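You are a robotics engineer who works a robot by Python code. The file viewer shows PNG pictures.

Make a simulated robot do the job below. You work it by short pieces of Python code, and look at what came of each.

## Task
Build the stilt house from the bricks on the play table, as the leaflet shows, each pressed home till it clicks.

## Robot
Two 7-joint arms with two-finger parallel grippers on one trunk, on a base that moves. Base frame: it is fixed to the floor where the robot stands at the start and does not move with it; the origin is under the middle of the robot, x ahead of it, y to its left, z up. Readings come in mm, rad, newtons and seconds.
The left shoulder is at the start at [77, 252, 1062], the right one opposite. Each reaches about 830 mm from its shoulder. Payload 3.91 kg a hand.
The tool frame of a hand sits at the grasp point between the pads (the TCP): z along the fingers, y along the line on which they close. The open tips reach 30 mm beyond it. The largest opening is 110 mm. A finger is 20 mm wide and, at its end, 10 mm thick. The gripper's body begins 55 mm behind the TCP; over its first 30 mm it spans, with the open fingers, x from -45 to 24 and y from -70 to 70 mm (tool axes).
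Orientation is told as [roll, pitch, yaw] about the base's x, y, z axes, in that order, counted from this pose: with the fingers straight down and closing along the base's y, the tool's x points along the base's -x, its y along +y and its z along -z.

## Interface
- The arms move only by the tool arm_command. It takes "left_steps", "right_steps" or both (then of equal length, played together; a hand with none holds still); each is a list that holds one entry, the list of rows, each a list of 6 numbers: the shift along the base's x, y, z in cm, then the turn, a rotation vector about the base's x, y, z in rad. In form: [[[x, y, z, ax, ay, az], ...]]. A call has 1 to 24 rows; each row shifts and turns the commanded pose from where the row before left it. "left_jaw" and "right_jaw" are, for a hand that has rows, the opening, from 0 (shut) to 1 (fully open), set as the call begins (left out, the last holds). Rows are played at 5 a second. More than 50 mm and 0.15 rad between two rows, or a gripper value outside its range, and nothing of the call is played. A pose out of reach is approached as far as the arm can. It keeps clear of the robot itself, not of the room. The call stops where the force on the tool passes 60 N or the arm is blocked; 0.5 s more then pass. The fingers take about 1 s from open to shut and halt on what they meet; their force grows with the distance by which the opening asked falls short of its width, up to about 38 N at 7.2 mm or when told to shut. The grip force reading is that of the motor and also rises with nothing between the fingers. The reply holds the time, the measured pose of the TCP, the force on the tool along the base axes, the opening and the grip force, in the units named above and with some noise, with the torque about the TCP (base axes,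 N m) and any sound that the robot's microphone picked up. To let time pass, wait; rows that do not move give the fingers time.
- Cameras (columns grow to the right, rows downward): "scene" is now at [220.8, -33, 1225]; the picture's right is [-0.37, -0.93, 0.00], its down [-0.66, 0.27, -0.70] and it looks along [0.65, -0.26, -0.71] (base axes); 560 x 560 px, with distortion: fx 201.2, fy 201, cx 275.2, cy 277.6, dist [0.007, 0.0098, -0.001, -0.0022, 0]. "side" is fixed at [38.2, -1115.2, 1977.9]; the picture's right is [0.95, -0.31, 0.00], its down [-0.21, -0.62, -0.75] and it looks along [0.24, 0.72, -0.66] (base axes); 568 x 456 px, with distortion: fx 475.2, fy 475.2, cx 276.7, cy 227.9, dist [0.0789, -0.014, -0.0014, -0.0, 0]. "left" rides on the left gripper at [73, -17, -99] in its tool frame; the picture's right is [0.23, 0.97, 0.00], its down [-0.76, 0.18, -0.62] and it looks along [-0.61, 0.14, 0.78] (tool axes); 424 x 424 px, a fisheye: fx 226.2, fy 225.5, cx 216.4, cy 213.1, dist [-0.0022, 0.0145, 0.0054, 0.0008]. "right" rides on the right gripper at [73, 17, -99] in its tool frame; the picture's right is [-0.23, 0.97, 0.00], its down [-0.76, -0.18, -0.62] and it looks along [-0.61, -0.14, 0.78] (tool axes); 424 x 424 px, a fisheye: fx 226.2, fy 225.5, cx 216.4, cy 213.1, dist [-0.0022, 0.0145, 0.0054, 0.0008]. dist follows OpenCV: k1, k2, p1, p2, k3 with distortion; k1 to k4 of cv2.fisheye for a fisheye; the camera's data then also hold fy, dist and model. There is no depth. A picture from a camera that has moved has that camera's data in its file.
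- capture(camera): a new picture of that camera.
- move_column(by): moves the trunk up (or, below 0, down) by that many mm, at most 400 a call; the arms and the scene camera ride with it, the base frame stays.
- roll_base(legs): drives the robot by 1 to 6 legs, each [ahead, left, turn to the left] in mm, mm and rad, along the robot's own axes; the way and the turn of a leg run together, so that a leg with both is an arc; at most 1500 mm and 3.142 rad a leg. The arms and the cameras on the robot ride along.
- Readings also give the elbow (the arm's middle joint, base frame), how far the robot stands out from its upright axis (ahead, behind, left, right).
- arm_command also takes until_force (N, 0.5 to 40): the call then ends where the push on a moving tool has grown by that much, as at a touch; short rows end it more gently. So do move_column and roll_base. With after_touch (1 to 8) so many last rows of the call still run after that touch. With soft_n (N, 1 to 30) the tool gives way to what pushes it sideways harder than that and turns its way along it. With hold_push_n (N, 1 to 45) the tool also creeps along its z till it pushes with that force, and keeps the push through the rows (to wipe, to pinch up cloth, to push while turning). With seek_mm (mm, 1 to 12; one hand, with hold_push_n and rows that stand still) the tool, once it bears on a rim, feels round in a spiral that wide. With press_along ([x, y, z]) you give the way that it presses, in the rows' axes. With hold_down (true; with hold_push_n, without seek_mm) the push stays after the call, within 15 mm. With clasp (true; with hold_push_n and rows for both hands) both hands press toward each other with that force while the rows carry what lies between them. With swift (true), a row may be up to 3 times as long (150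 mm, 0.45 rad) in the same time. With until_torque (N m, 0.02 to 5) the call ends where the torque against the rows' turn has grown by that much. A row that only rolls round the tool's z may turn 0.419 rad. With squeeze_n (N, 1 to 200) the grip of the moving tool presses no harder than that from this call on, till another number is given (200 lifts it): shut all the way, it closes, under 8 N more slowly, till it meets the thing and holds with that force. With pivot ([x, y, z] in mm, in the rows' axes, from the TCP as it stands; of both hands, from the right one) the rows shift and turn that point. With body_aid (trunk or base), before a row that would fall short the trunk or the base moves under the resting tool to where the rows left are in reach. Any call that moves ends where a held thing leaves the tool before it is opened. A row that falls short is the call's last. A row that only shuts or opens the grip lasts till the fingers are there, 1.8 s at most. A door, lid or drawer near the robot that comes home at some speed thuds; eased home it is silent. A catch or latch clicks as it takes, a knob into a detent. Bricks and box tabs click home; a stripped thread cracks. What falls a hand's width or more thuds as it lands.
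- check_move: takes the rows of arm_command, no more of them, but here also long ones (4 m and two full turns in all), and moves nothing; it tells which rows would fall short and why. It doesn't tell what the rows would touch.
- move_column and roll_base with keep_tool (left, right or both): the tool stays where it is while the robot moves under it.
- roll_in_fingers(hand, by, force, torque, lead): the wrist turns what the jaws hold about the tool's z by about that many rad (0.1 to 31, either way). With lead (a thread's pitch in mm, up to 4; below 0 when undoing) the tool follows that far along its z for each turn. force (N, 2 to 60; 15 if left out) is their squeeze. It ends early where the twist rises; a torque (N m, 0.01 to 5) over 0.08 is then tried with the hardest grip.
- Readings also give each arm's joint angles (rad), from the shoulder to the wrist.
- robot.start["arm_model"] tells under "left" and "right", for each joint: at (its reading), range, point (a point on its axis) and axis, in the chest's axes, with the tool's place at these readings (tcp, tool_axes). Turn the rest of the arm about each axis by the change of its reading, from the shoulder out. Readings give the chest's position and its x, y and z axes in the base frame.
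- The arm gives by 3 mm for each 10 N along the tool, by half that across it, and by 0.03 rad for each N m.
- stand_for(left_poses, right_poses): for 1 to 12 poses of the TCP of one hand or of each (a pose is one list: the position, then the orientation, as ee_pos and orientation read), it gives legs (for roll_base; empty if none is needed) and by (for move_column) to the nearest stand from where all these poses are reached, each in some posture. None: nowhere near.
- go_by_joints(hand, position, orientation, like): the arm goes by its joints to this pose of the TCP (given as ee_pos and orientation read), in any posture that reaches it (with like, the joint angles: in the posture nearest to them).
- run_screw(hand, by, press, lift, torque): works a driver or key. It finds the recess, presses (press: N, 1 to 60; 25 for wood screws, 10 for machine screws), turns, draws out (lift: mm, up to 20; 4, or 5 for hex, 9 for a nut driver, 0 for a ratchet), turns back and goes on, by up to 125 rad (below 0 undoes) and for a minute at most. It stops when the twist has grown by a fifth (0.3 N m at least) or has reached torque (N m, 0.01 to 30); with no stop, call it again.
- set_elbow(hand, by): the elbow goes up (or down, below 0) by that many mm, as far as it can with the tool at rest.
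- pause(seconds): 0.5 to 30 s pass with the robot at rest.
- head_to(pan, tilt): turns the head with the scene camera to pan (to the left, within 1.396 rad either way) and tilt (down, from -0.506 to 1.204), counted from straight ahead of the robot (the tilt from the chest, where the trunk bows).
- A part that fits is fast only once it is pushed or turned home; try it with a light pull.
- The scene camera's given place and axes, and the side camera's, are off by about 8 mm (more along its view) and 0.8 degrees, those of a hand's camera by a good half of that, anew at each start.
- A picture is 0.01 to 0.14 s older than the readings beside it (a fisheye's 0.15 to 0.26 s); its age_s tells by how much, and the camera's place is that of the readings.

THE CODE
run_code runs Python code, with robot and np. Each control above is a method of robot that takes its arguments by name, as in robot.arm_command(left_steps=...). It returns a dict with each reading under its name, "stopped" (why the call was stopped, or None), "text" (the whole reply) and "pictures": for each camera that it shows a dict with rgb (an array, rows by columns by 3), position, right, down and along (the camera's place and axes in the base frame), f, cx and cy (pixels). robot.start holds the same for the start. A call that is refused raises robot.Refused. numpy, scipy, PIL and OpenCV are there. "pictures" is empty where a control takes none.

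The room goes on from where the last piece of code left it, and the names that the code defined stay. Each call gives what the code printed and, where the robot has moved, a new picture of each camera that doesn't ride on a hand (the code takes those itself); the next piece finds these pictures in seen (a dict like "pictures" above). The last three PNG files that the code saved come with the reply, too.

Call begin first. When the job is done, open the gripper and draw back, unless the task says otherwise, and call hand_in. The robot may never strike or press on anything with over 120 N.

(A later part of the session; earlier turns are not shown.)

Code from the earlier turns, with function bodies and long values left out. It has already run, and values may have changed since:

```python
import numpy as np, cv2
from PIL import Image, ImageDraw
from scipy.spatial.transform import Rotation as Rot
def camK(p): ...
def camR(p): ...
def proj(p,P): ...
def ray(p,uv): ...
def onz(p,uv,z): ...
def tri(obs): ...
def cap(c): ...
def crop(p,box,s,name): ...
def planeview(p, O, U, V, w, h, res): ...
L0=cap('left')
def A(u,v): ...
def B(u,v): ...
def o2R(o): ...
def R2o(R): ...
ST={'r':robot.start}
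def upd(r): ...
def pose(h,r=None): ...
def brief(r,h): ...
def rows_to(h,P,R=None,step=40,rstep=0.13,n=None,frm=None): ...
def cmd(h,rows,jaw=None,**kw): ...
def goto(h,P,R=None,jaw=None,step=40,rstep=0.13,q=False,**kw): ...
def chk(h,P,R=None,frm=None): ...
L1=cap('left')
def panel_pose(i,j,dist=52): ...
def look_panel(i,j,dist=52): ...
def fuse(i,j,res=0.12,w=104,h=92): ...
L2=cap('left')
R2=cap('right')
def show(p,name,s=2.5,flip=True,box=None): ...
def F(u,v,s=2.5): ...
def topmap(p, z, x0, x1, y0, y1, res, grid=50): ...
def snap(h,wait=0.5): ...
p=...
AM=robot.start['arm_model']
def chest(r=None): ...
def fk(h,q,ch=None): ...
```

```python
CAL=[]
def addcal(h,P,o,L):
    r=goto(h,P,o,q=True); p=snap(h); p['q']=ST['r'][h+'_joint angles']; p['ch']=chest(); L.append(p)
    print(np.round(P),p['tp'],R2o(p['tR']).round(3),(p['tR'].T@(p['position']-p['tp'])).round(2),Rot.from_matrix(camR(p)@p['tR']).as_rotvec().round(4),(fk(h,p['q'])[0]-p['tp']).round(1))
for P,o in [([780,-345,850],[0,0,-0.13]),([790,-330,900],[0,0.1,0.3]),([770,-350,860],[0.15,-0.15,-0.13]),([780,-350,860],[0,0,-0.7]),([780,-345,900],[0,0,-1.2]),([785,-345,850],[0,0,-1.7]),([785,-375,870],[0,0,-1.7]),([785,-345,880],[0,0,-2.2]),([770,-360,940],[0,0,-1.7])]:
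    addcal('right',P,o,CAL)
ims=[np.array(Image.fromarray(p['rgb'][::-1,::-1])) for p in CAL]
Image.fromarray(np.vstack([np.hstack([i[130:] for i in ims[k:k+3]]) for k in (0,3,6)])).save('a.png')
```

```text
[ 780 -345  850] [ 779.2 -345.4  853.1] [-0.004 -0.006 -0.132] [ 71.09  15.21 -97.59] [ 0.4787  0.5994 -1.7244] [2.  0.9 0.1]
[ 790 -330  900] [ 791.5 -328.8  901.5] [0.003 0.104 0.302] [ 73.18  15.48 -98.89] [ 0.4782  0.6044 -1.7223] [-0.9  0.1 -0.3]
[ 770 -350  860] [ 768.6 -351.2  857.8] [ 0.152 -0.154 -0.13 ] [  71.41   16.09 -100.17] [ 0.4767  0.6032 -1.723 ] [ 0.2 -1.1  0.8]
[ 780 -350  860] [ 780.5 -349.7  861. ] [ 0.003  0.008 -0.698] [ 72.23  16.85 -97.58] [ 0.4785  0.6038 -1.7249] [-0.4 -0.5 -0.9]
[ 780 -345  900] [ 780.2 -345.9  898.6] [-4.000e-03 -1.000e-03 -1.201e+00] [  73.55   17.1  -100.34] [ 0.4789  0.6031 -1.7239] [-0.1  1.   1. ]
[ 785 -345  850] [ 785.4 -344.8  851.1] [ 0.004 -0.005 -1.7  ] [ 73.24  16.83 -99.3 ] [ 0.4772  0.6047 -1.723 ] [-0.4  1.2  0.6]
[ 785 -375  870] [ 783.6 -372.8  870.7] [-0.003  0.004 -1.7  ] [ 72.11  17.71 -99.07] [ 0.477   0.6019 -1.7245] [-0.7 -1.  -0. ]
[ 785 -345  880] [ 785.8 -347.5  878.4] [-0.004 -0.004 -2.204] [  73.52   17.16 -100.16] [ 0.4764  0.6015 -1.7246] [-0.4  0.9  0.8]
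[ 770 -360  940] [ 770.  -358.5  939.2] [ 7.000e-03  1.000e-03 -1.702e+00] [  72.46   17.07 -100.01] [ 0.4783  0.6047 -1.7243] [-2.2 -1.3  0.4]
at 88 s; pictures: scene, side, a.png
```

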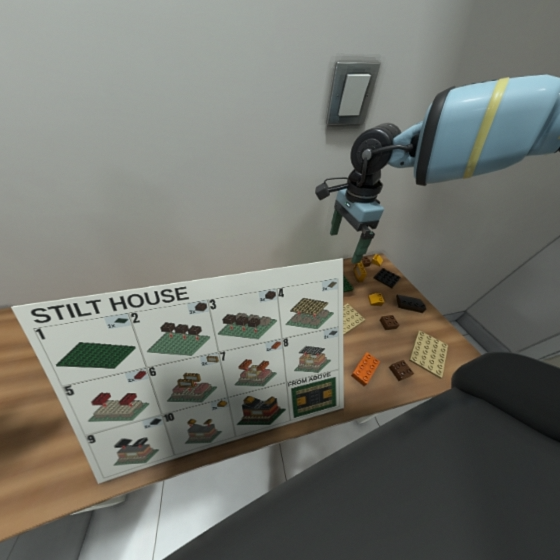

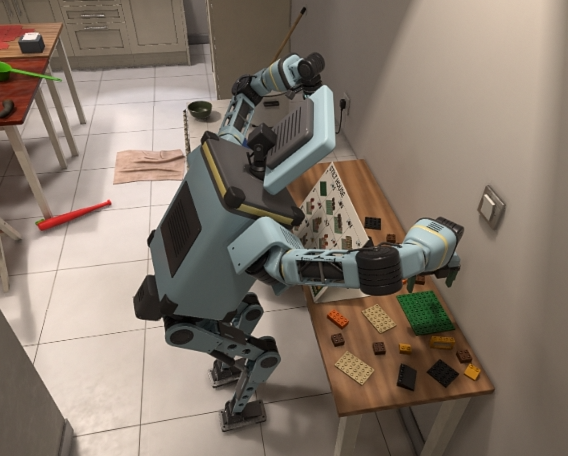

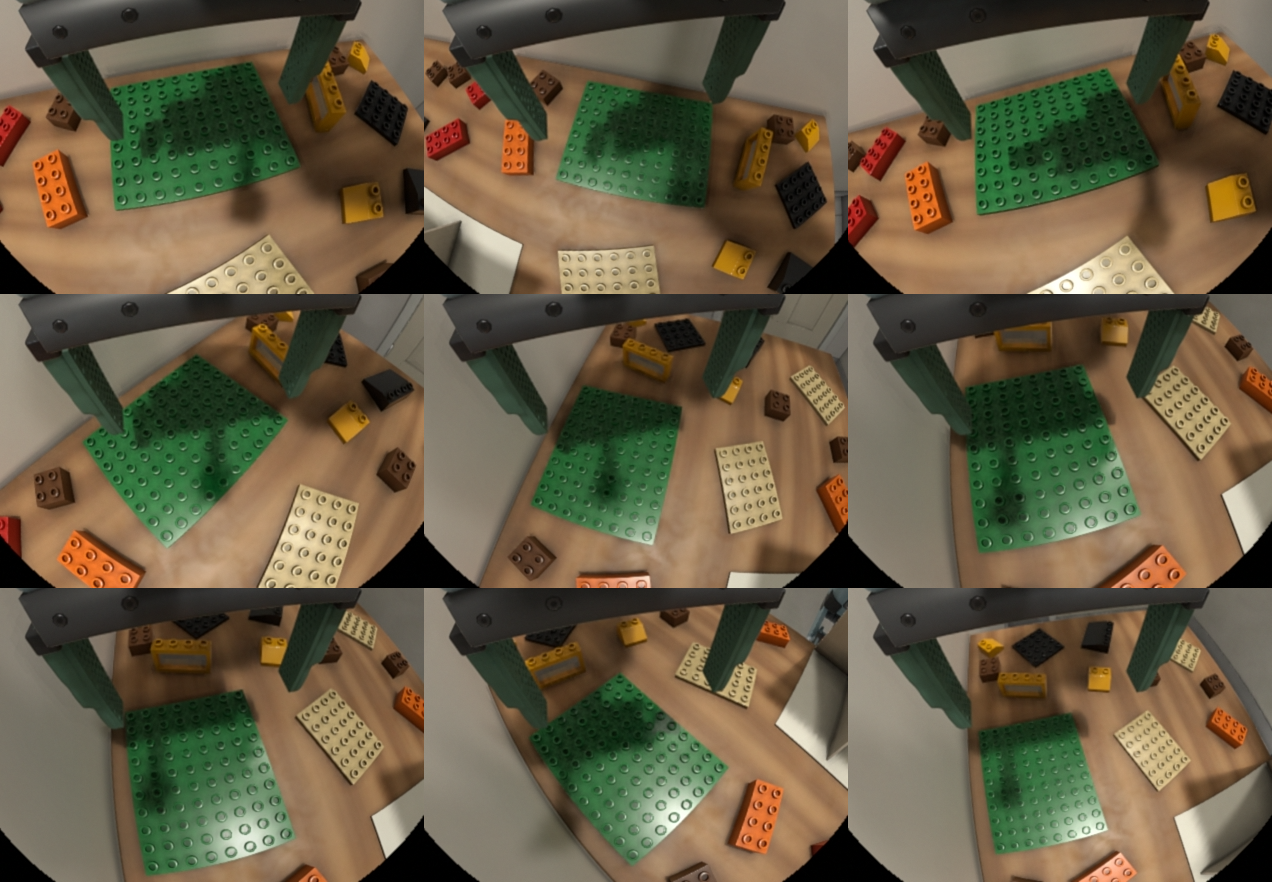

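```python
from scipy.spatial import ConvexHull
from scipy.optimize import least_squares
from scipy.ndimage import map_coordinates
def boxv(a,b,h): return np.array([[x*a/2,y*b/2,z] for x in(-1,1) for y in(-1,1) for z in(0,h)],float)
def hull_edges(V):
    H=ConvexHull(V); E={}
    for s,eq in zip(H.simplices,H.equations):
        for i in range(3):
            E.setdefault(tuple(sorted((s[i],s[(i+1)%3]))),[]).append(eq[:3])
    return [(k[0],k[1],v[0],v[1]) for k,v in E.items() if np.dot(v[0],v[1])<0.999]
def Rz(a): return Rot.from_euler('z',a).as_matrix()
# self mask in the raw picture: body + fingers
def selfmask(p,grow=1.5):
    m=np.zeros((424,424),np.uint8); w=p['w']/2
    q=dict(p); 
    def poly(V):
        uv=proj(p,V@p['tR'].T+p['tp']); cv2.fillConvexPoly(m,cv2.convexHull(uv.astype(np.int32)),255)
    g=grow
    for s in(-1,1):
        for z0,z1,t in[(10,30+g,11),(-10,12,17),(-35,-10,19),(-60,-35,22)]:
            poly(np.array([[x,s*y,z] for x in(-10-g,10+g) for y in(w-g,w+t+g) for z in(z0,z1)],float))
    for y in range(-90,90,10):
        poly(np.array([[x,yy,z] for x in(-45,26) for yy in(y,y+10) for z in(-53,-100)],float))
    yy,xx=np.mgrid[:424,:424]; m[np.hypot(xx-p['cx'],yy-p['cy'])>245]=255
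    m[:3]=255;m[-3:]=255;m[:,:3]=255;m[:,-3:]=255
    return m
def edge_samples(V,edges,R,t,campos,ds=3.0,inner=False,end=1.5):
    W=V@R.T+t; out=[]
    for ei,(i,j,n1,n2) in enumerate(edges):
        v=campos-(W[i]+W[j])/2; v/=np.linalg.norm(v); a=(R@n1)@v; b=(R@n2)@v
        if a*b<0 or (inner and min(a,b)>0.15):
            L=np.linalg.norm(W[i]-W[j])
            if L<2*end+0.5: continue
            n=max(1,int((L-2*end)/ds))
            for s in (end+(np.arange(n)+0.5)/n*(L-2*end))/L: out.append((i,j,s,a*b<0))
    return out
def measure(p,V,edges,R,t,rng,ds=3.0,feat=None,mask=None,inner=False,thr=6,filt=None):
    S=edge_samples(V,edges,R,t,np.array(p['position']),ds,inner)
    if filt: S=[s for s in S if filt(V[s[0]]*(1-s[2])+V[s[1]]*s[2],V[s[0]],V[s[1]])]
    if not S: return None
    I=np.array([s[0] for s in S]);J=np.array([s[1] for s in S]);s=np.array([s[2] for s in S])[:,None]; sil=np.array([s[3] for s in S])
    W=V@R.T+t; P=W[I]*(1-s)+W[J]*s; d=W[J]-W[I]; d/=np.linalg.norm(d,axis=1)[:,None]
    uv=proj(p,P); tg=proj(p,P+d*0.5)-uv; tg/=np.linalg.norm(tg,axis=1)[:,None]; nn=np.c_[-tg[:,1],tg[:,0]]
    c=proj(p,W.mean(0))[0]; nn*=np.sign(((uv-c)*nn).sum(1))[:,None]
    im=feat if feat is not None else p['rgb'].astype(np.float32)
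    if im.ndim==2: im=im[...,None]
    o=np.arange(-rng-1.5,rng+1.51,0.25); prof=0
    for tt in(-1,0,1):
        xy=uv[:,None,:]+o[None,:,None]*nn[:,None,:]+tt*tg[:,None,:]
        prof=prof+np.stack([map_coordinates(im[...,k],[xy[...,1],xy[...,0]],order=1,mode='nearest') for k in range(im.shape[2])],-1)/3
    from scipy.ndimage import gaussian_filter1d
    g=gaussian_filter1d(prof,2.5,axis=1,order=1)*4
    if im.shape[2]==1: g=np.maximum(-g[...,0],0)   # feature high inside
    else: g=np.linalg.norm(g,axis=2)
    g=g[:,6:-6]; o=o[6:-6]
    k=np.argmax(g*np.exp(-0.5*(o/(rng*1.0))**2),1); ar=np.arange(len(k))
    for _ in range(4):
        k=np.clip(k,1,len(o)-2); k=k+(g[ar,k+1]>g[ar,k])*1-(g[ar,k-1]>g[ar,k])*1
    ok=(k>0)&(k<len(o)-1); k=np.clip(k,1,len(o)-2)
    a,b,c_=g[ar,k-1],g[ar,k],g[ar,k+1]; off=o[k]+0.25*np.clip(0.5*(a-c_)/np.minimum(a-2*b+c_,-1e-6),-1,1)
    ok&=b>thr
    m=uv+off[:,None]*nn
    if mask is not None:
        for e in(-1.5,0,1.5):
            mm=m+e*nn; ok&=mask[np.clip(mm[:,1].round().astype(int),0,423),np.clip(mm[:,0].round().astype(int),0,423)]==0
    return dict(I=I[ok],J=J[ok],s=s[ok],m=m[ok],n=nn[ok],g=b[ok],sil=sil[ok])
def resid(p,M,V,R,t):
    W=V@R.T+t; P=W[M['I']]*(1-M['s'])+W[M['J']]*M['s']
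    return ((proj(p,P)-M['m'])*M['n']).sum(1)
def draw(p,items,s=3,box=None,Ms=None,gam=0.75):
    im=(255*(p['rgb']/255.)**gam).astype(np.uint8)
    im=cv2.resize(im,None,fx=s,fy=s,interpolation=cv2.INTER_CUBIC)
    for V,R,t in items:
        W=V@R.T+t
        for i,j,n1,n2 in hull_edges(V):
            v=np.array(p['position'])-(W[i]+W[j])/2
            if max((R@n1)@v,(R@n2)@v)>0:
                uv=(proj(p,np.linspace(W[i],W[j],12))+0.5)*s-0.5
                cv2.polylines(im,[(uv*16).astype(np.int32)],False,(0,255,255),1,cv2.LINE_AA,4)
    for M in Ms or []:
        for m in M['m']: cv2.circle(im,tuple((((m+0.5)*s-0.5)*16).astype(int)),20,(255,0,255),-1,cv2.LINE_AA,4)
    if box is not None: im=im[int(box[1]*s):int(box[3]*s),int(box[0]*s):int(box[2]*s)]
    return np.ascontiguousarray(im[::-1,::-1])
def withcam(p,pos,R):
    q=dict(p); q['position']=pos; q['right'],q['down'],q['along']=R; return q
def perturb(p,x):
    R=camR(p); return withcam(p,np.array(p['position'])+R.T@x[:3],Rot.from_rotvec(x[3:6]).as_matrix()@R)
def greenf(p):
    im=p['rgb'].astype(np.float32); return (im[...,1]-im[...,0])/(im.sum(2)+30)*400
Vb=boxv(128,160,3.2); Eb=hull_edges(Vb)
for p in CAL: p['mask']=selfmask(p,4)
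x=np.r_[np.zeros(6),802,-343,759,-0.115,1.0]
for it,rng in enumerate([10,6,3,2,2]):
    Ms=[measure(perturb(p,x),Vb*[x[10],x[10],1],Eb,Rz(x[9]),x[6:9],rng,feat=greenf(p),mask=p['mask'],thr=4) for p in CAL]
    f=lambda x:np.concatenate([resid(perturb(p,x),M,Vb*[x[10],x[10],1],Rz(x[9]),x[6:9]) for p,M in zip(CAL,Ms)]+[x[:3]/5,x[3:6]/0.01])
    s=least_squares(f,x,loss='soft_l1',f_scale=0.5,x_scale=[1,1,1,.01,.01,.01,1,1,1,.01,.01]); x=s.x
    print(x.round(4),np.median(abs(s.fun)),len(s.fun))
xc=x.copy()
Image.fromarray(np.hstack([draw(perturb(CAL[k],x),[(Vb*[x[10],x[10],1],Rz(x[9]),x[6:9])],2.5,(100,10,350,240),[Ms[k]]) for k in (0,5)])).save('a.png')
```

```text
[-1.499600e+00 -1.992400e+00 -2.591100e+00  7.300000e-03 -1.300000e-02
 -1.400000e-03  8.026601e+02 -3.413545e+02  7.626652e+02 -1.148000e-01
  1.008400e+00] 0.32038021484730866 1526
[-1.443500e+00 -2.072800e+00 -2.619900e+00  7.700000e-03 -1.280000e-02
 -1.300000e-03  8.026582e+02 -3.413560e+02  7.626577e+02 -1.149000e-01
  1.008500e+00] 0.32118526726942515 1537
[-1.460600e+00 -2.050200e+00 -2.644000e+00  7.700000e-03 -1.290000e-02
 -1.200000e-03  8.026538e+02 -3.413516e+02  7.626969e+02 -1.148000e-01
  1.008500e+00] 0.31937013774445944 1537
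[-1.460400e+00 -2.050700e+00 -2.643400e+00  7.700000e-03 -1.290000e-02
 -1.200000e-03  8.026537e+02 -3.413517e+02  7.626966e+02 -1.148000e-01
  1.008500e+00] 0.31942837882569153 1537
[-1.460400e+00 -2.050700e+00 -2.643400e+00  7.700000e-03 -1.290000e-02
 -1.200000e-03  8.026537e+02 -3.413517e+02  7.626966e+02 -1.148000e-01
  1.008500e+00] 0.319428578019146 1537
at 88 s; pictures: a.png
```

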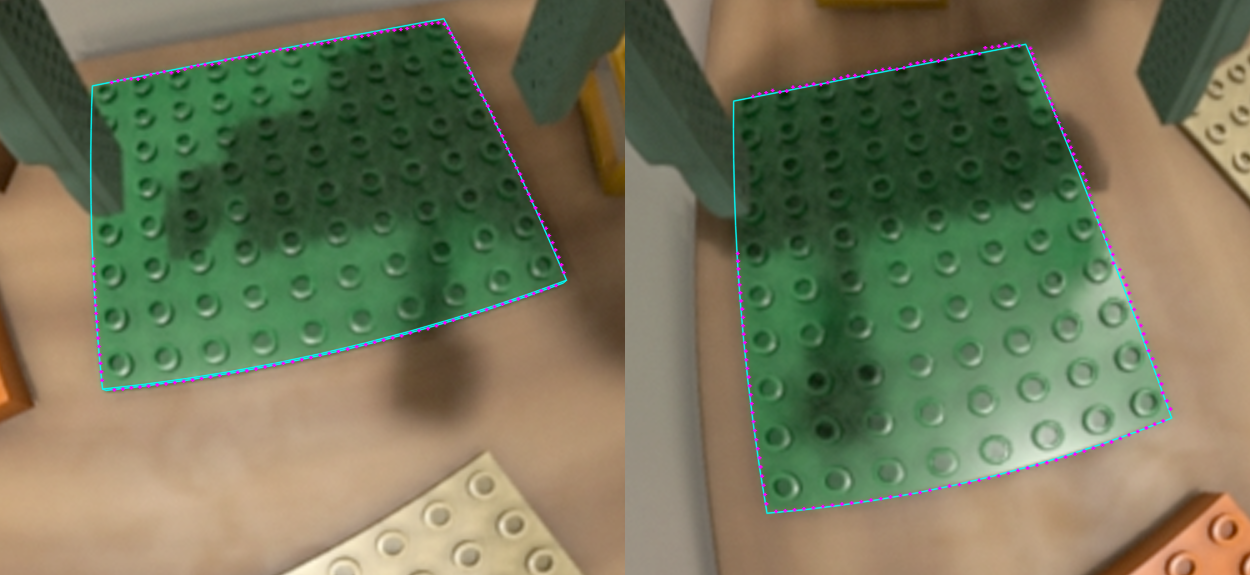

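```python
CT={'right':np.array([73,17,-99.]),'left':np.array([73,-17,-99.])}
CR={'right':Rot.from_rotvec([0.4779,0.6032,-1.7239]).as_matrix()}
def src(p,mode):
    if mode=='cam': return p
    if mode=='tcp': t,R=p['tp'],p['tR']
    if mode=='fk': t,R=fk('right',p['q'],p['ch'])[:2]
    if mode=='avg':
        R=(CR['right'].T@camR(p)).T; t1=np.array(p['position'])-R@CT['right']; t2,R2=fk('right',p['q'],p['ch'])[:2]
        t=(t1+t2+p['tp'])/3; R=Rot.from_matrix([R,R2,p['tR']]).mean().as_matrix()
    return withcam(p,t+R@CT['right'],CR['right']@R.T)
for p in CAL: p['feat']=p['rgb'][...,0].astype(np.float32)*-1+p['rgb'][...,1]*0.6
Ms=[measure(perturb(p,xc),Vb*[xc[10],xc[10],1],Eb,Rz(xc[9]),xc[6:9],2,feat=p['feat'],mask=p['mask'],thr=3) for p in CAL]
for mode in('cam','tcp','fk','avg'):
    Ps=[src(p,mode) for p in CAL]
    f=lambda x:np.concatenate([resid(perturb(p,x),M,Vb*[x[10],x[10],x[11]],Rz(x[9]),x[6:9])+x[12] for p,M in zip(Ps,Ms)]+[x[:3]/5,x[3:6]/0.01])
    s=least_squares(f,np.r_[xc,1,0],loss='soft_l1',f_scale=0.5,x_scale=[1,1,1,.01,.01,.01,1,1,1,.01,.01,.3,.3])
    np.set_printoptions(suppress=True,linewidth=200)
    print(mode,s.x.round(4),np.median(abs(s.fun)).round(3))
    if mode=='cam': x1=s.x
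# per view offsets
for p,M in zip(CAL,Ms):
    q=perturb(p,x1)
    s=least_squares(lambda d:resid(q,M,Vb*[x1[10],x1[10],x1[11]],Rz(x1[9]+d[3]),x1[6:9]+d[:3])+x1[12],np.zeros(4),loss='soft_l1',f_scale=0.5)
    R=(CR['right'].T@camR(p)).T
    print(s.x.round(3),np.median(abs(s.fun)).round(2),'cam-tcp',(np.array(p['position'])-R@CT['right']-p['tp']).round(1),'cam-fk',(np.array(p['position'])-R@CT['right']-fk('right',p['q'],p['ch'])[0]).round(1))
```

```text
cam [  -1.5222   -0.9921   -1.4245    0.0011   -0.0138    0.0025  802.417  -341.2946  763.0334   -0.112     1.0176    0.8024   -0.4546] 0.322
tcp [  -0.9129   -3.9079    4.4223    0.0005   -0.0023   -0.0095  801.1441 -341.3609  758.0081   -0.1286    1.0045    1.4447   -0.7748] 0.288
fk [  -1.0613   -1.9496   -0.8894   -0.0017   -0.0003   -0.0209  801.4371 -341.0502  760.4102   -0.14      1.0363    0.7312   -1.1536] 0.301
avg [  -1.534    -3.247     2.265     0.0004   -0.0078   -0.0073  801.5199 -341.1476  760.1378   -0.1241    1.01      0.8752   -0.5165] 0.21
[ 0.062 -0.203 -0.59   0.002] 0.08 cam-tcp [ 1.6 -1.7 -1.6] cam-fk [-0.5 -2.5 -1.7]
[ 0.322 -0.073 -0.014  0.001] 0.17 cam-tcp [ 0.4 -1.5 -0. ] cam-fk [ 1.2 -1.6  0.3]
[-0.278 -0.229  0.957  0.001] 0.15 cam-tcp [ 1.2 -1.3  1.2] cam-fk [ 1.  -0.2  0.4]
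[ 0.365  0.475 -0.894  0.001] 0.12 cam-tcp [ 0.5 -0.7 -1.4] cam-fk [ 0.9 -0.1 -0.5]
[-0.693  0.233 -0.525 -0.001] 0.12 cam-tcp [-0.   0.5  1.4] cam-fk [ 0.1 -0.5  0.4]
[-0.488 -0.305  0.275 -0.002] 0.23 cam-tcp [-0.3  0.2  0.4] cam-fk [ 0.2 -0.9 -0.2]
[ 0.135 -0.207 -0.346 -0.003] 0.19 cam-tcp [ 0.6 -0.8 -0. ] cam-fk [1.4 0.1 0. ]
[ 0.198 -0.149  0.576  0.   ] 0.16 cam-tcp [0.6 0.5 1. ] cam-fk [ 1.  -0.4  0.2]
[ 0.206 -0.069  0.037 -0.002] 0.23 cam-tcp [-0.1 -0.6  1.1] cam-fk [2.  0.7 0.7]
at 88 s; pictures: none, as the robot has not moved
```

```python
goto('right',[640,-400,1060],[0,0,-1.7])
upd(robot.head_to(pan=-0.75,tilt=-0.2))
def handview(name,h='right',cam='scene',res=0.5):
    p=cap(cam); t,R=pose(h)
    v=R.T@(np.array(p['position'])-t); ax=0 if abs(v[1])>abs(v[0]) else 1
    U=R[:,ax]; im=planeview(p,t-U*125-R[:,2]*270,U,R[:,2],250,320,res).copy()
    for a in range(-100,101,25):
        for z in range(-250,31,25):
            cv2.drawMarker(im,(int((a+125)/res),int((z+270)/res)),(255,255,0) if a else (255,0,0),cv2.MARKER_CROSS,5,1)
    print('view from',v.round(),'axis',ax); return im
goto('right',[640,-400,1060],[0,0,-0.72]); a=handview('a')
goto('right',[640,-400,1060],[0,0,-2.29]); b=handview('b')
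Image.fromarray(np.hstack([a,b])).save('a.png')
```

```text
right t 89.3 pos [640.6, -399.5, 1061.6] ori [0.004, 0.006, -1.694] F [0.1, 0.1, 0.1] M [0.02, 0.01, 0.0] w 109.8 0.2 stop None
right t 93.1 pos [638.9, -401.1, 1060.0] ori [-0.004, -0.003, -0.72] F [-0.6, 0.2, 0.6] M [0.02, -0.02, 0.03] w 109.8 0.1 stop None
view from [ 379.  114. -264.] axis 1
right t 96.1 pos [638.1, -400.1, 1060.5] ori [-0.005, 0.005, -2.294] F [-0.3, -0.5, 0.0] M [0.07, -0.02, -0.02] w 109.8 0.0 stop None
view from [ 115. -380. -259.] axis 0
at 96 s; pictures: scene, side, a.png
```

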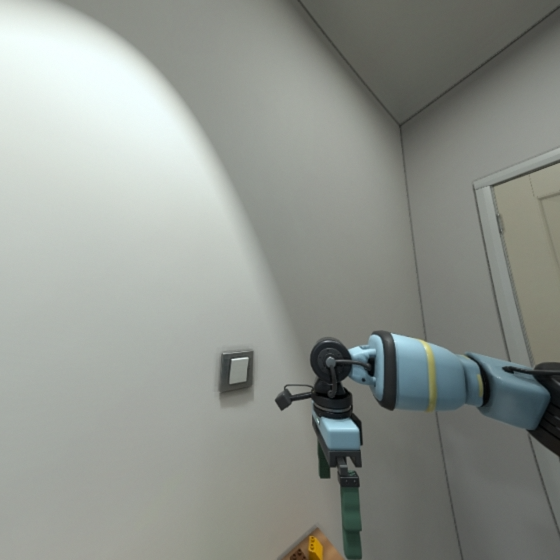

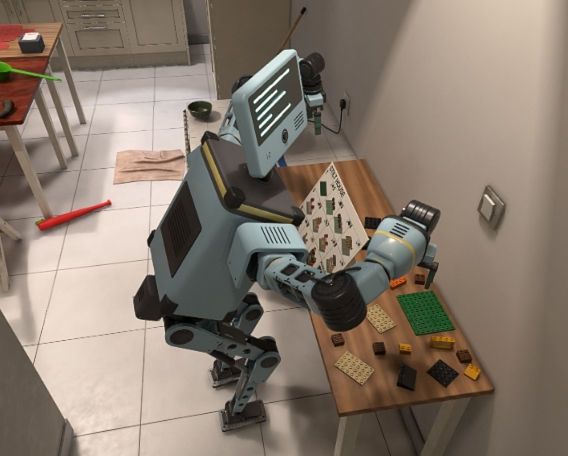

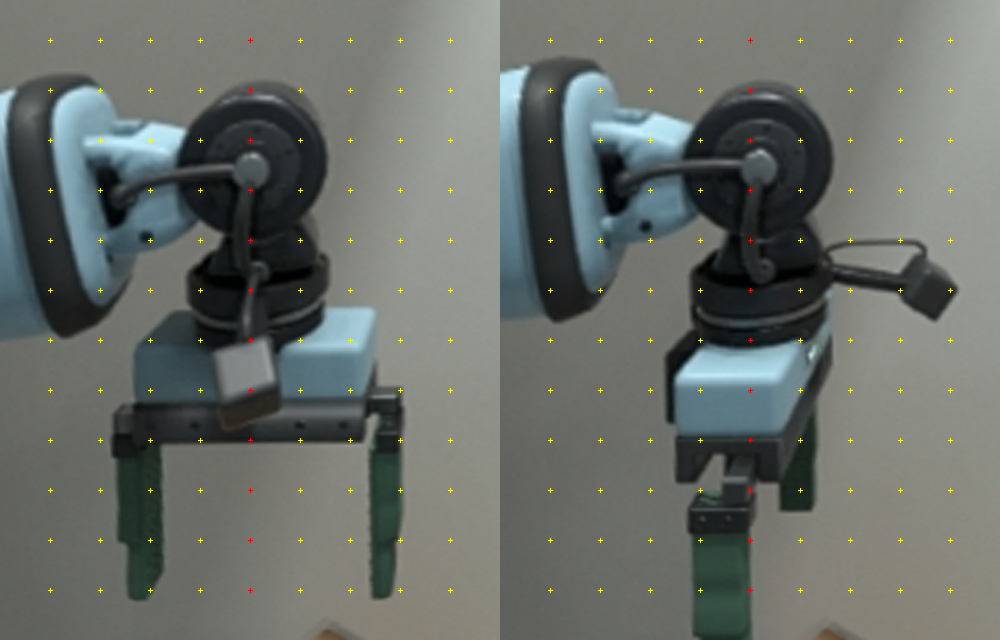

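```python
CR['left']=Rot.from_matrix([camR(p)@o2R(o) for p,o in [(L0,[0,-0.001,0]),(L2,[0.001,-0.002,-0.127]),(L1,[0.003,-0.423,-0.129])]]).mean().as_matrix()
upd(robot.head_to(pan=-0.6,tilt=0.5))
goto('right',[700,-408,900],[0,0,-1.7],jaw=0)
goto('right',[700,-408,812],[0,0,-1.7])
pc=snap('right'); show(pc,'a.png',3,box=(100,60,330,290))
r=cmd('right',[[0,0,-0.2,0,0,0]]*18,until_force=3); brief(r,'right'); print(r['text'][:300])
r=upd(robot.pause(seconds=0.6)); brief(r,'right'); print(r['right_mean force'],fk('right',r['right_joint angles'])[0])
r=cmd('right',[[0,0,1,0,0,0]]*2); brief(r,'right')
```

```text
right t 99.1 pos [702.4, -407.4, 902.7] ori [0.001, 0.002, -1.703] F [0.2, -0.3, 0.3] M [0.02, 0.0, -0.04] w 0.0 26.7 stop None
right t 100.2 pos [698.2, -409.3, 808.9] ori [0.005, -0.007, -1.697] F [0.6, -1.1, -0.2] M [-0.01, 0.01, -0.01] w 0.0 27.2 stop None
right t 103.5 pos [699.6, -407.9, 789.1] ori [0.005, -0.007, -1.697] F [0.5, 0.5, 0.2] M [-0.01, -0.01, 0.0] w 0.0 27.0 stop stopped in row 12 (right hand): the force on the tool changed by as much as was asked; the commanded pose now lies on the row's line, as far along as the tool got
time: 103.5
left_ee_pos: [651.6, 300.6, 1148.6]
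left_orientation: [-0.007, -0.098, -0.133]
left_force: [0.1, -0.1, -0.3]
left_moment: [0.02, 0.0, 0.04]
left_gripper_width: 110.0
left_finger_force: 0.0
left_joint angles: [2.723, 0.995, -1.442, 1.843, 2.021, -1.99, 0.841]
left_elbow: [470.7, 512.6, 11
right t 104.1 pos [699.6, -407.9, 789.1] ori [0.005, -0.007, -1.697] F [0.8, 0.3, 0.5] M [0.01, 0.01, -0.02] w 0.0 27.1 stop None
[-0.17, -0.26, 0.42] [ 698.66850288 -409.38904209  790.17746664]
right t 104.9 pos [698.9, -408.1, 808.7] ori [0.006, -0.006, -1.696] F [0.4, 0.6, -0.6] M [0.01, -0.02, -0.02] w 0.0 27.3 stop None
at 105 s; pictures: scene, side, a.png
```

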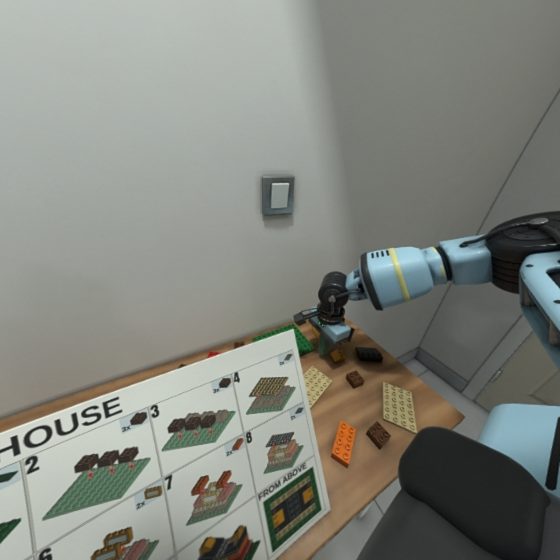

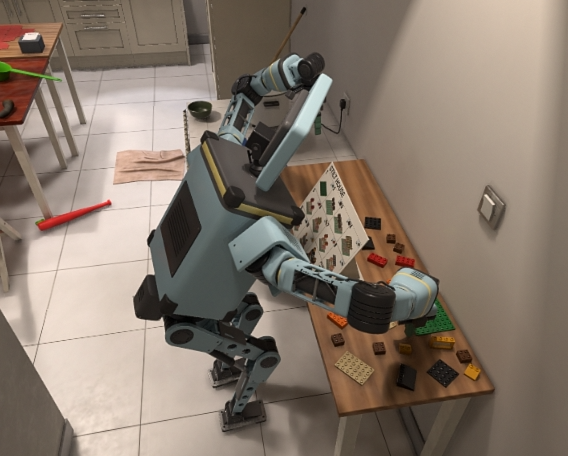

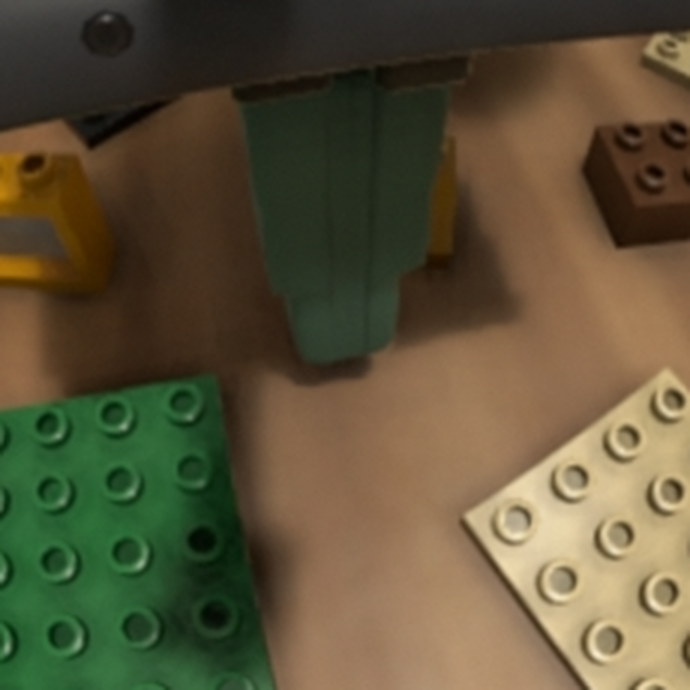

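```python
CMD={}
def sync(h):
    r=ST['r']; t,R=pose(h); t2,R2=fk(h,r[h+'_joint angles'])[:2]
    CMD[h]=((t+t2)/2,Rot.from_matrix([R,R2]).mean().as_matrix())
sync('right'); sync('left')
def cmd(h,rows,jaw=None,**kw):
    a={h+'_steps':[rows]}
    if jaw is not None: a[h+'_jaw']=float(jaw)
    r=upd(robot.arm_command(**a,**kw))
    t,R=CMD[h]
    for w in rows: t=t+10*np.array(w[:3]); R=Rot.from_rotvec(w[3:]).as_matrix()@R
    CMD[h]=(t,R)
    if r['stopped'] or any(k in kw for k in('hold_push_n','soft_n','pivot')) or np.linalg.norm(t-pose(h)[0])>5: sync(h)
    return r
def goto(h,P,R=None,jaw=None,step=40,rstep=0.13,q=False,**kw):
    if R is not None and np.ndim(R)==1: R=o2R(R)
    rows=rows_to(h,P,R,step,rstep,frm=CMD[h])
    while rows:
        r=cmd(h,rows[:24],jaw,**kw); rows=rows[24:]
        if r['stopped']: break
    if not q or r['stopped'] or np.linalg.norm(pose(h)[0]-P)>5: brief(r,h)
    return r
CAL2=[]
goto('right',[720,-390,860],[0,0,-1.7],jaw=1,q=True)
for P,o in [([790,-360,830],[0,0,-1.7]),([790,-360,815],[0,0,-1.7]),([790,-360,870],[0,0,-1.7]),([770,-340,840],[0,-0.3,-1.7]),([780,-320,850],[0.25,0,-1.7]),([780,-380,850],[0,0.25,-1.7]),([790,-350,850],[0,0,-2.5]),([780,-345,850],[0,0,-1.0]),([795,-345,820],[0,0,-0.13]),([780,-345,830],[0,-0.35,-0.13]),([795,-345,850],[0.3,0,-0.13]),([810,-345,880],[0,0,0.3]),([800,-345,850],[0,0,-0.13])]:
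    addcal('right',P,o,CAL2); CAL2[-1]['cmd']=CMD['right']
```

```text
[ 790 -360  830] [ 790.5 -359.   832.3] [-0.003  0.003 -1.699] [  72.09   18.48 -100.04] [ 0.4791  0.6054 -1.7218] [-0.2 -1.7  0.4]
[ 790 -360  815] [ 791.1 -359.9  816.4] [-0.006  0.001 -1.699] [ 71.44  18.64 -98.74] [ 0.4782  0.6001 -1.7252] [ 0.3 -0.8  0.6]
[ 790 -360  870] [ 791.1 -360.4  871.6] [-0.004  0.002 -1.699] [ 71.34  17.26 -98.53] [ 0.4785  0.6038 -1.7234] [0.5 0.6 0.6]
[ 770 -340  840] [ 771.2 -340.2  840.7] [ 0.001 -0.294 -1.701] [ 72.7   19.28 -99.52] [ 0.4782  0.6041 -1.7245] [-0.4  0.8 -0.1]
[ 780 -320  850] [ 779.6 -318.8  849.8] [ 0.248 -0.002 -1.7  ] [ 71.55  20.24 -97.35] [ 0.4778  0.6035 -1.7228] [1.1 0.5 0.5]
[ 780 -380  850] [ 781.3 -378.4  851.5] [-0.003  0.253 -1.703] [ 71.61  17.51 -99.91] [ 0.4762  0.6037 -1.7208] [-0.1 -1.2  0.3]
[ 790 -350  850] [ 791.2 -349.4  851.5] [-0.004  0.001 -2.502] [ 74.25  17.38 -97.3 ] [ 0.4821  0.6026 -1.7242] [-0.6  1.5 -0.1]
[ 780 -345  850] [ 781.2 -342.8  852.2] [-0.    -0.001 -1.003] [ 71.93  16.88 -97.57] [ 0.4807  0.6035 -1.7216] [ 0.5 -1.8 -1.3]
[ 795 -345  820] [ 796.2 -344.   821.1] [-0.004  0.002 -0.131] [ 73.24  15.8  -98.42] [ 0.4816  0.6009 -1.7228] [-0.9 -1.6 -0.3]
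[ 780 -345  830] [ 780.6 -342.9  830.7] [-0.004 -0.343 -0.132] [ 71.89  16.49 -98.48] [ 0.4815  0.6052 -1.7227] [ 0.4 -1.8 -0.2]
[ 795 -345  850] [ 796.1 -343.6  850.4] [ 0.296  0.006 -0.128] [ 72.75  16.07 -99.4 ] [ 0.4813  0.6029 -1.7233] [-1.  -1.3  1. ]
[ 810 -345  880] [ 811.1 -344.8  881.5] [-0.006  0.002  0.303] [ 73.25  15.75 -98.05] [ 0.4774  0.6036 -1.7229] [-0.  -0.4  0.6]
[ 800 -345  850] [ 800.3 -344.7  849.8] [-0.008  0.    -0.13 ] [  70.99   16.85 -100.14] [ 0.4768  0.6018 -1.7264] [ 0.3  0.9 -0.2]
at 129 s; pictures: scene, side
```

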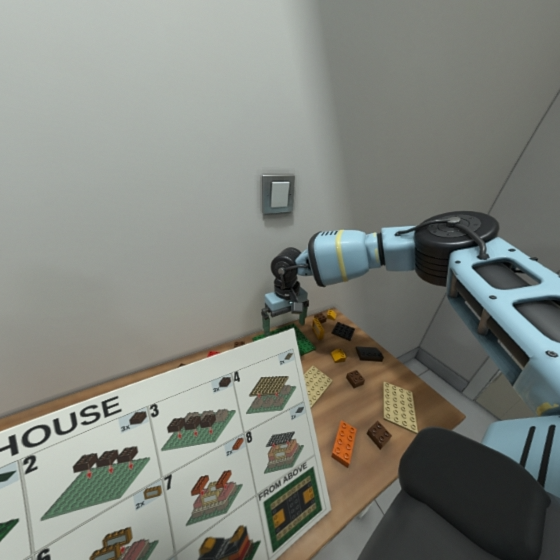

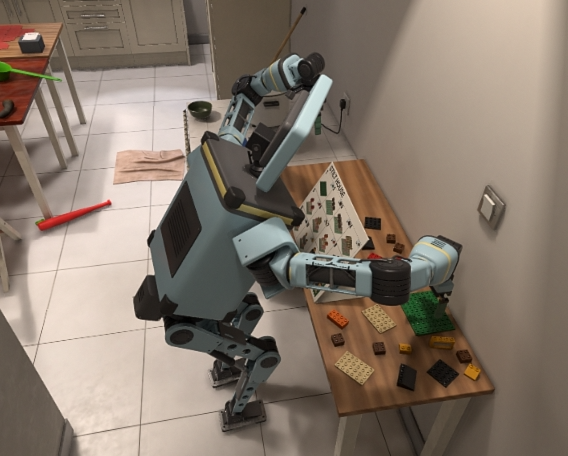

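```python
for p in CAL2:
    p['mask']=selfmask(p,4); p['feat']=p['rgb'][...,0].astype(np.float32)*-1+p['rgb'][...,1]*0.6
def tool_est(p):
    h=p['hand']; R=(CR[h].T@camR(p)).T; t1=np.array(p['position'])-R@CT[h]; t2,R2=fk(h,p['q'],p['ch'])[:2]
    return (t1+t2+p['tp'])/3,Rot.from_matrix([R,R2,p['tR']]).mean().as_matrix()
dd=np.array([np.r_[tool_est(p)[0]-p['cmd'][0],Rot.from_matrix(tool_est(p)[1]@p['cmd'][1].T).as_rotvec()*1000] for p in CAL2]); print(dd.mean(0).round(2),dd.std(0).round(2))
def srccmd(p):
    t=p['cmd'][0]+dd.mean(0)[:3]; R=Rot.from_rotvec(dd.mean(0)[3:]/1000).as_matrix()@p['cmd'][1]
    return withcam(p,t+R@CT['right'],CR['right']@R.T)
for mode in('cmd','avg'):
    Ps=[srccmd(p) if mode=='cmd' else src(p,'avg') for p in CAL2]+[src(p,'avg') for p in CAL]
    wt=[1]*len(CAL2)+[0.4]*len(CAL)
    x=np.r_[-1.5,-3,2,0,-0.008,-0.007,801.5,-341.1,760,-0.124,1,1,-0.5]
    for rng in(5,2,2):
        Ms=[measure(perturb(p,x),Vb*[x[10],x[10],x[11]],Eb,Rz(x[9]),x[6:9],rng,feat=p['feat'],mask=p['mask'],thr=3,ds=4) for p in Ps]
        f=lambda x:np.concatenate([w*(resid(perturb(p,x),M,Vb*[x[10],x[10],x[11]],Rz(x[9]),x[6:9])+x[12]) for p,M,w in zip(Ps,Ms,wt)]+[x[:3]/5,x[3:6]/0.01])
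        s=least_squares(f,x,loss='soft_l1',f_scale=0.5,x_scale=[1,1,1,.01,.01,.01,1,1,1,.01,.01,.3,.3]); x=s.x
    print(mode,x.round(4),np.median(abs(s.fun)).round(3))
    if mode=='cmd':
        x2=x.copy()
        for p,M in zip(Ps[:13],Ms):
            q=perturb(p,x)
            s=least_squares(lambda d:resid(q,M,Vb*[x[10],x[10],x[11]],Rz(x[9]+d[3]),x[6:9]+d[:3])+x[12],np.zeros(4),loss='soft_l1',f_scale=0.5)
            print(s.x.round(3),np.median(abs(s.fun)).round(2),len(s.fun))
```

```text
[ 1.25  0.35  1.11 -0.39  2.34  0.  ] [0.32 0.68 0.75 3.86 2.05 1.63]
cmd [   0.6021   -1.9862    1.0014   -0.0002    0.0022   -0.007   801.4778 -341.2814  760.86     -0.1291    0.996     1.3704    0.1437] 0.217
[ 0.77   0.578 -1.218 -0.002] 0.14 110
[-0.383  0.37  -0.548 -0.003] 0.15 119
[-0.087  0.877 -0.658 -0.002] 0.12 115
[-0.503 -0.051  0.727 -0.003] 0.14 121
[-0.073 -0.365  0.665 -0.003] 0.16 127
[-0.125 -0.133  0.127  0.   ] 0.13 121
[ 0.558 -0.782  0.592 -0.   ] 0.2 128
[-0.448 -0.871 -0.361  0.   ] 0.2 123
[0.076 0.599 0.072 0.002] 0.24 109
[-0.466 -0.408  0.66  -0.003] 0.18 110
[ 0.192 -0.243 -0.16   0.001] 0.16 125
[-0.361  1.066  0.928 -0.004] 0.19 133
[0.368 0.817 1.013 0.005] 0.2 104
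avg [  -0.9912   -2.1303    0.5829    0.0028   -0.0081   -0.0025  801.5894 -341.2551  759.8297   -0.12      1.0028    1.9237   -0.3401] 0.192
at 129 s; pictures: none, as the robot has not moved
```

```python
def src4(p):
    t,R=tool_est(p)
    if 'cmd' in p:
        t=0.68*t+0.32*(p['cmd'][0]+dd.mean(0)[:3]); R=Rot.from_matrix([R,Rot.from_rotvec(dd.mean(0)[3:]/1000).as_matrix()@p['cmd'][1]]).mean([0.68,0.32]).as_matrix()
    return withcam(p,t+R@CT['right'],CR['right']@R.T)
Ps=[src4(p) for p in CAL2+CAL]; N=len(Ps)
# with per-view nuisance poses
def unp(z,k): return perturb(Ps[k],z[:6]+z[13+6*k:19+6*k])
sig=np.array([.4,.4,.4,.002,.002,.002])
f=lambda z:np.concatenate([0.6*(resid(unp(z,k),Ms[k],Vb*[z[10],z[10],z[11]],Rz(z[9]),z[6:9])+z[12]) for k in range(N)]+[z[:3]/3,z[3:6]/0.006,(z[13:].reshape(-1,6)/sig).ravel(),[(z[8]-760)/0.5]])
s=least_squares(f,np.r_[x,np.zeros(6*N)],x_scale=np.r_[[1,1,1,.01,.01,.01,1,1,1,.01,.01,.3,.3],np.tile(sig,N)],max_nfev=8)
z=s.x; print(z[:13].round(4)); print(np.sqrt(np.diag(np.linalg.inv(s.jac.T@s.jac)))[:13].round(4)); print(z[13:].reshape(-1,6).std(0).round(4))
CALX={'right':z[:6].copy(),'left':np.zeros(6)}
def fixcam(p,t,R):
    h=p['hand']; q=perturb(withcam(p,t+R@CT[h],CR[h]@R.T),CALX[h]); q['tp']=t; q['tR']=R; return q
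def fingers(p):
    w=p['w']/2
    return [(np.array([[x,s*y,z] for x in(-10,10) for y in(w,w+10) for z in(0,30)],float),p['tR'],p['tp']) for s in(-1,1)]
q=fixcam(CAL[4],np.zeros(3),np.eye(3)); q2=fixcam(pc,np.zeros(3),np.eye(3))
Image.fromarray(np.hstack([draw(q,fingers(q),5,(90,140,170,260)),draw(q,fingers(q),5,(280,140,360,260)),draw(q2,fingers(q2),5,(180,140,260,260))])).save('a.png')
```

```text
[  -0.3845   -1.5622   -0.7623    0.0014   -0.0049   -0.0036  801.7633 -341.1451  759.9836   -0.1229    1.0167    1.8411   -0.7695]
[0.5747 0.6895 1.14   0.0018 0.0033 0.0038 0.1949 0.1984 0.4536 0.0047 0.0074 0.267  0.2849]
[0.1169 0.1399 0.1832 0.0007 0.0007 0.0004]
at 129 s; pictures: a.png
```

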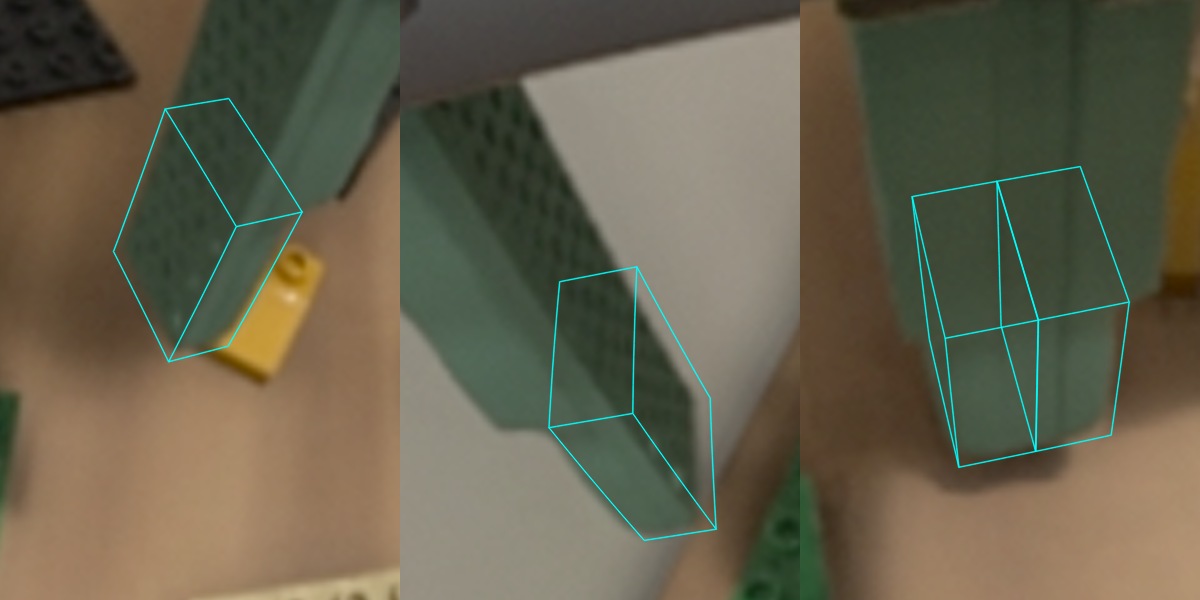

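```python
f2=lambda z:np.r_[f(z),(z[10]-0.999)/0.001,(z[11]-2)/0.2]
s=least_squares(f2,z,x_scale=np.r_[[1,1,1,.01,.01,.01,1,1,1,.01,.01,.3,.3],np.tile(sig,N)],max_nfev=8)
print(s.x[:13].round(4),s.cost,0.5*(f(z)**2).sum())
CALX['right']=s.x[:6].copy(); z2=s.x
ZT=760.0
VIEWS=[]
for k in range(N):
    q=unp(z2,k); VIEWS.append(q)
def slopev(nl,nw,h=19.2,lip=3.2):
    # length along x (high at -x), width along y
    a=nl*8-0.1;b=nw*8-0.1
    return np.array([[x,y*b,z] for y in(-1,1) for x,z in[(-a,0),(a,0),(a,lip),(-a+16,h),(-a,h)]],float)
MOD={'base':boxv(127.8,159.8,6.4),'b22':boxv(31.8,31.8,19.2),'b24':boxv(63.8,31.8,19.2),'p46':boxv(95.8,63.8,6.4),'p44':boxv(63.8,63.8,6.4),'win':boxv(63.8,15.8,38.4),'s34':slopev(3,4),'s22':slopev(2,2)}
EDG={k:hull_edges(v) for k,v in MOD.items()}
def fitobj(kind,x0,views,rngs=(5,3,2),free=(0,1,3),inner=False,ds=2.5,feat=None,filt=None,thr=5):
    # x=(x,y,z,yaw)
    V=MOD[kind];E=EDG[kind]; x=np.array(x0,float); free=list(free)
    for rng in rngs:
        Ms=[measure(p,V,E,Rz(x[3]),x[:3],rng,ds=ds,mask=p['mask'],inner=inner,feat=feat(p) if feat else None,filt=filt,thr=thr) for p in views]
        def g(d):
            y=x.copy(); y[free]+=d
            return np.concatenate([resid(p,M,V,Rz(y[3]),y[:3])*np.clip(M['g']/15,0.3,1) for p,M in zip(views,Ms) if M is not None]+[d*0.01])
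        s=least_squares(g,np.zeros(len(free)),loss='cauchy',f_scale=max(0.5,rng/4),x_scale=np.array([1,1,1,.03])[free]); x[free]+=s.x
    return x,float(np.median(abs(s.fun))),len(s.fun),Ms
OBJ={'base':['base',[801.7,-341.2,ZT,-0.123]],
'tan1':['p46',[648,-322,ZT,1.57+0.19]],'br1':['b22',[595,-427,ZT,-0.13]],'ys1':['s22',[670,-450,ZT,1.57-0.4]],'win1':['win',[778,-468,ZT,-0.37]],
'bp1':['p44',[733,-548,ZT,0.4]],'br3':['b22',[813,-522,ZT,-0.1]],'ys2':['s22',[803,-572,ZT,2.3]],'bs1':['s34',[626,-533,ZT,-0.72]],'or2':['b24',[776,-206,ZT,0.2]],'br4':['b22',[855,-219,ZT,-0.5]]}
items=[]
for k,(kind,x0) in OBJ.items():
    vs=[p for p in VIEWS if np.linalg.norm(proj(p,x0[:3])[0]-[216,213])<215]
    x,e,n,_=fitobj(kind,x0,vs,rngs=(7,4,2,2)); OBJ[k][1]=x; print(k,x.round(2),round(e,2),n)
    items.append((MOD[kind],Rz(x[3]),x[:3]))
Image.fromarray(draw(VIEWS[-1],items,3.2,(60,0,380,240))).save('a.png')
Image.fromarray(draw(VIEWS[11],items,3,(0,0,424,240))).save('b.png')
```

```text
[  -0.4081   -2.3446    0.9396    0.003    -0.0052   -0.0034  801.651  -341.1204  760.0257   -0.1224    0.9993    1.8862   -0.2627] 85.9466460616549 82.70580133830843
base [ 801.64 -341.43  760.     -0.12] 0.46 4268
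tan1 [ 649.3  -320.84  760.      1.75] 0.31 1295
br1 [ 596.3  -424.13  760.     -0.26] 0.37 171
ys1 [ 668.93 -447.61  760.      1.11] 0.38 337
win1 [ 778.17 -468.12  760.     -0.42] 0.25 841
bp1 [ 732.28 -548.02  760.      0.39] 0.28 588
br3 [ 818.02 -521.99  760.     -0.12] 0.26 343
ys2 [ 808.13 -573.56  760.      2.05] 0.39 258
bs1 [ 626.83 -532.63  760.     -0.66] 0.27 192
or2 [ 776.66 -205.85  760.      0.21] 0.58 835
br4 [ 857.41 -217.22  760.     -0.5 ] 0.26 343
at 129 s; pictures: a.png, b.png
```

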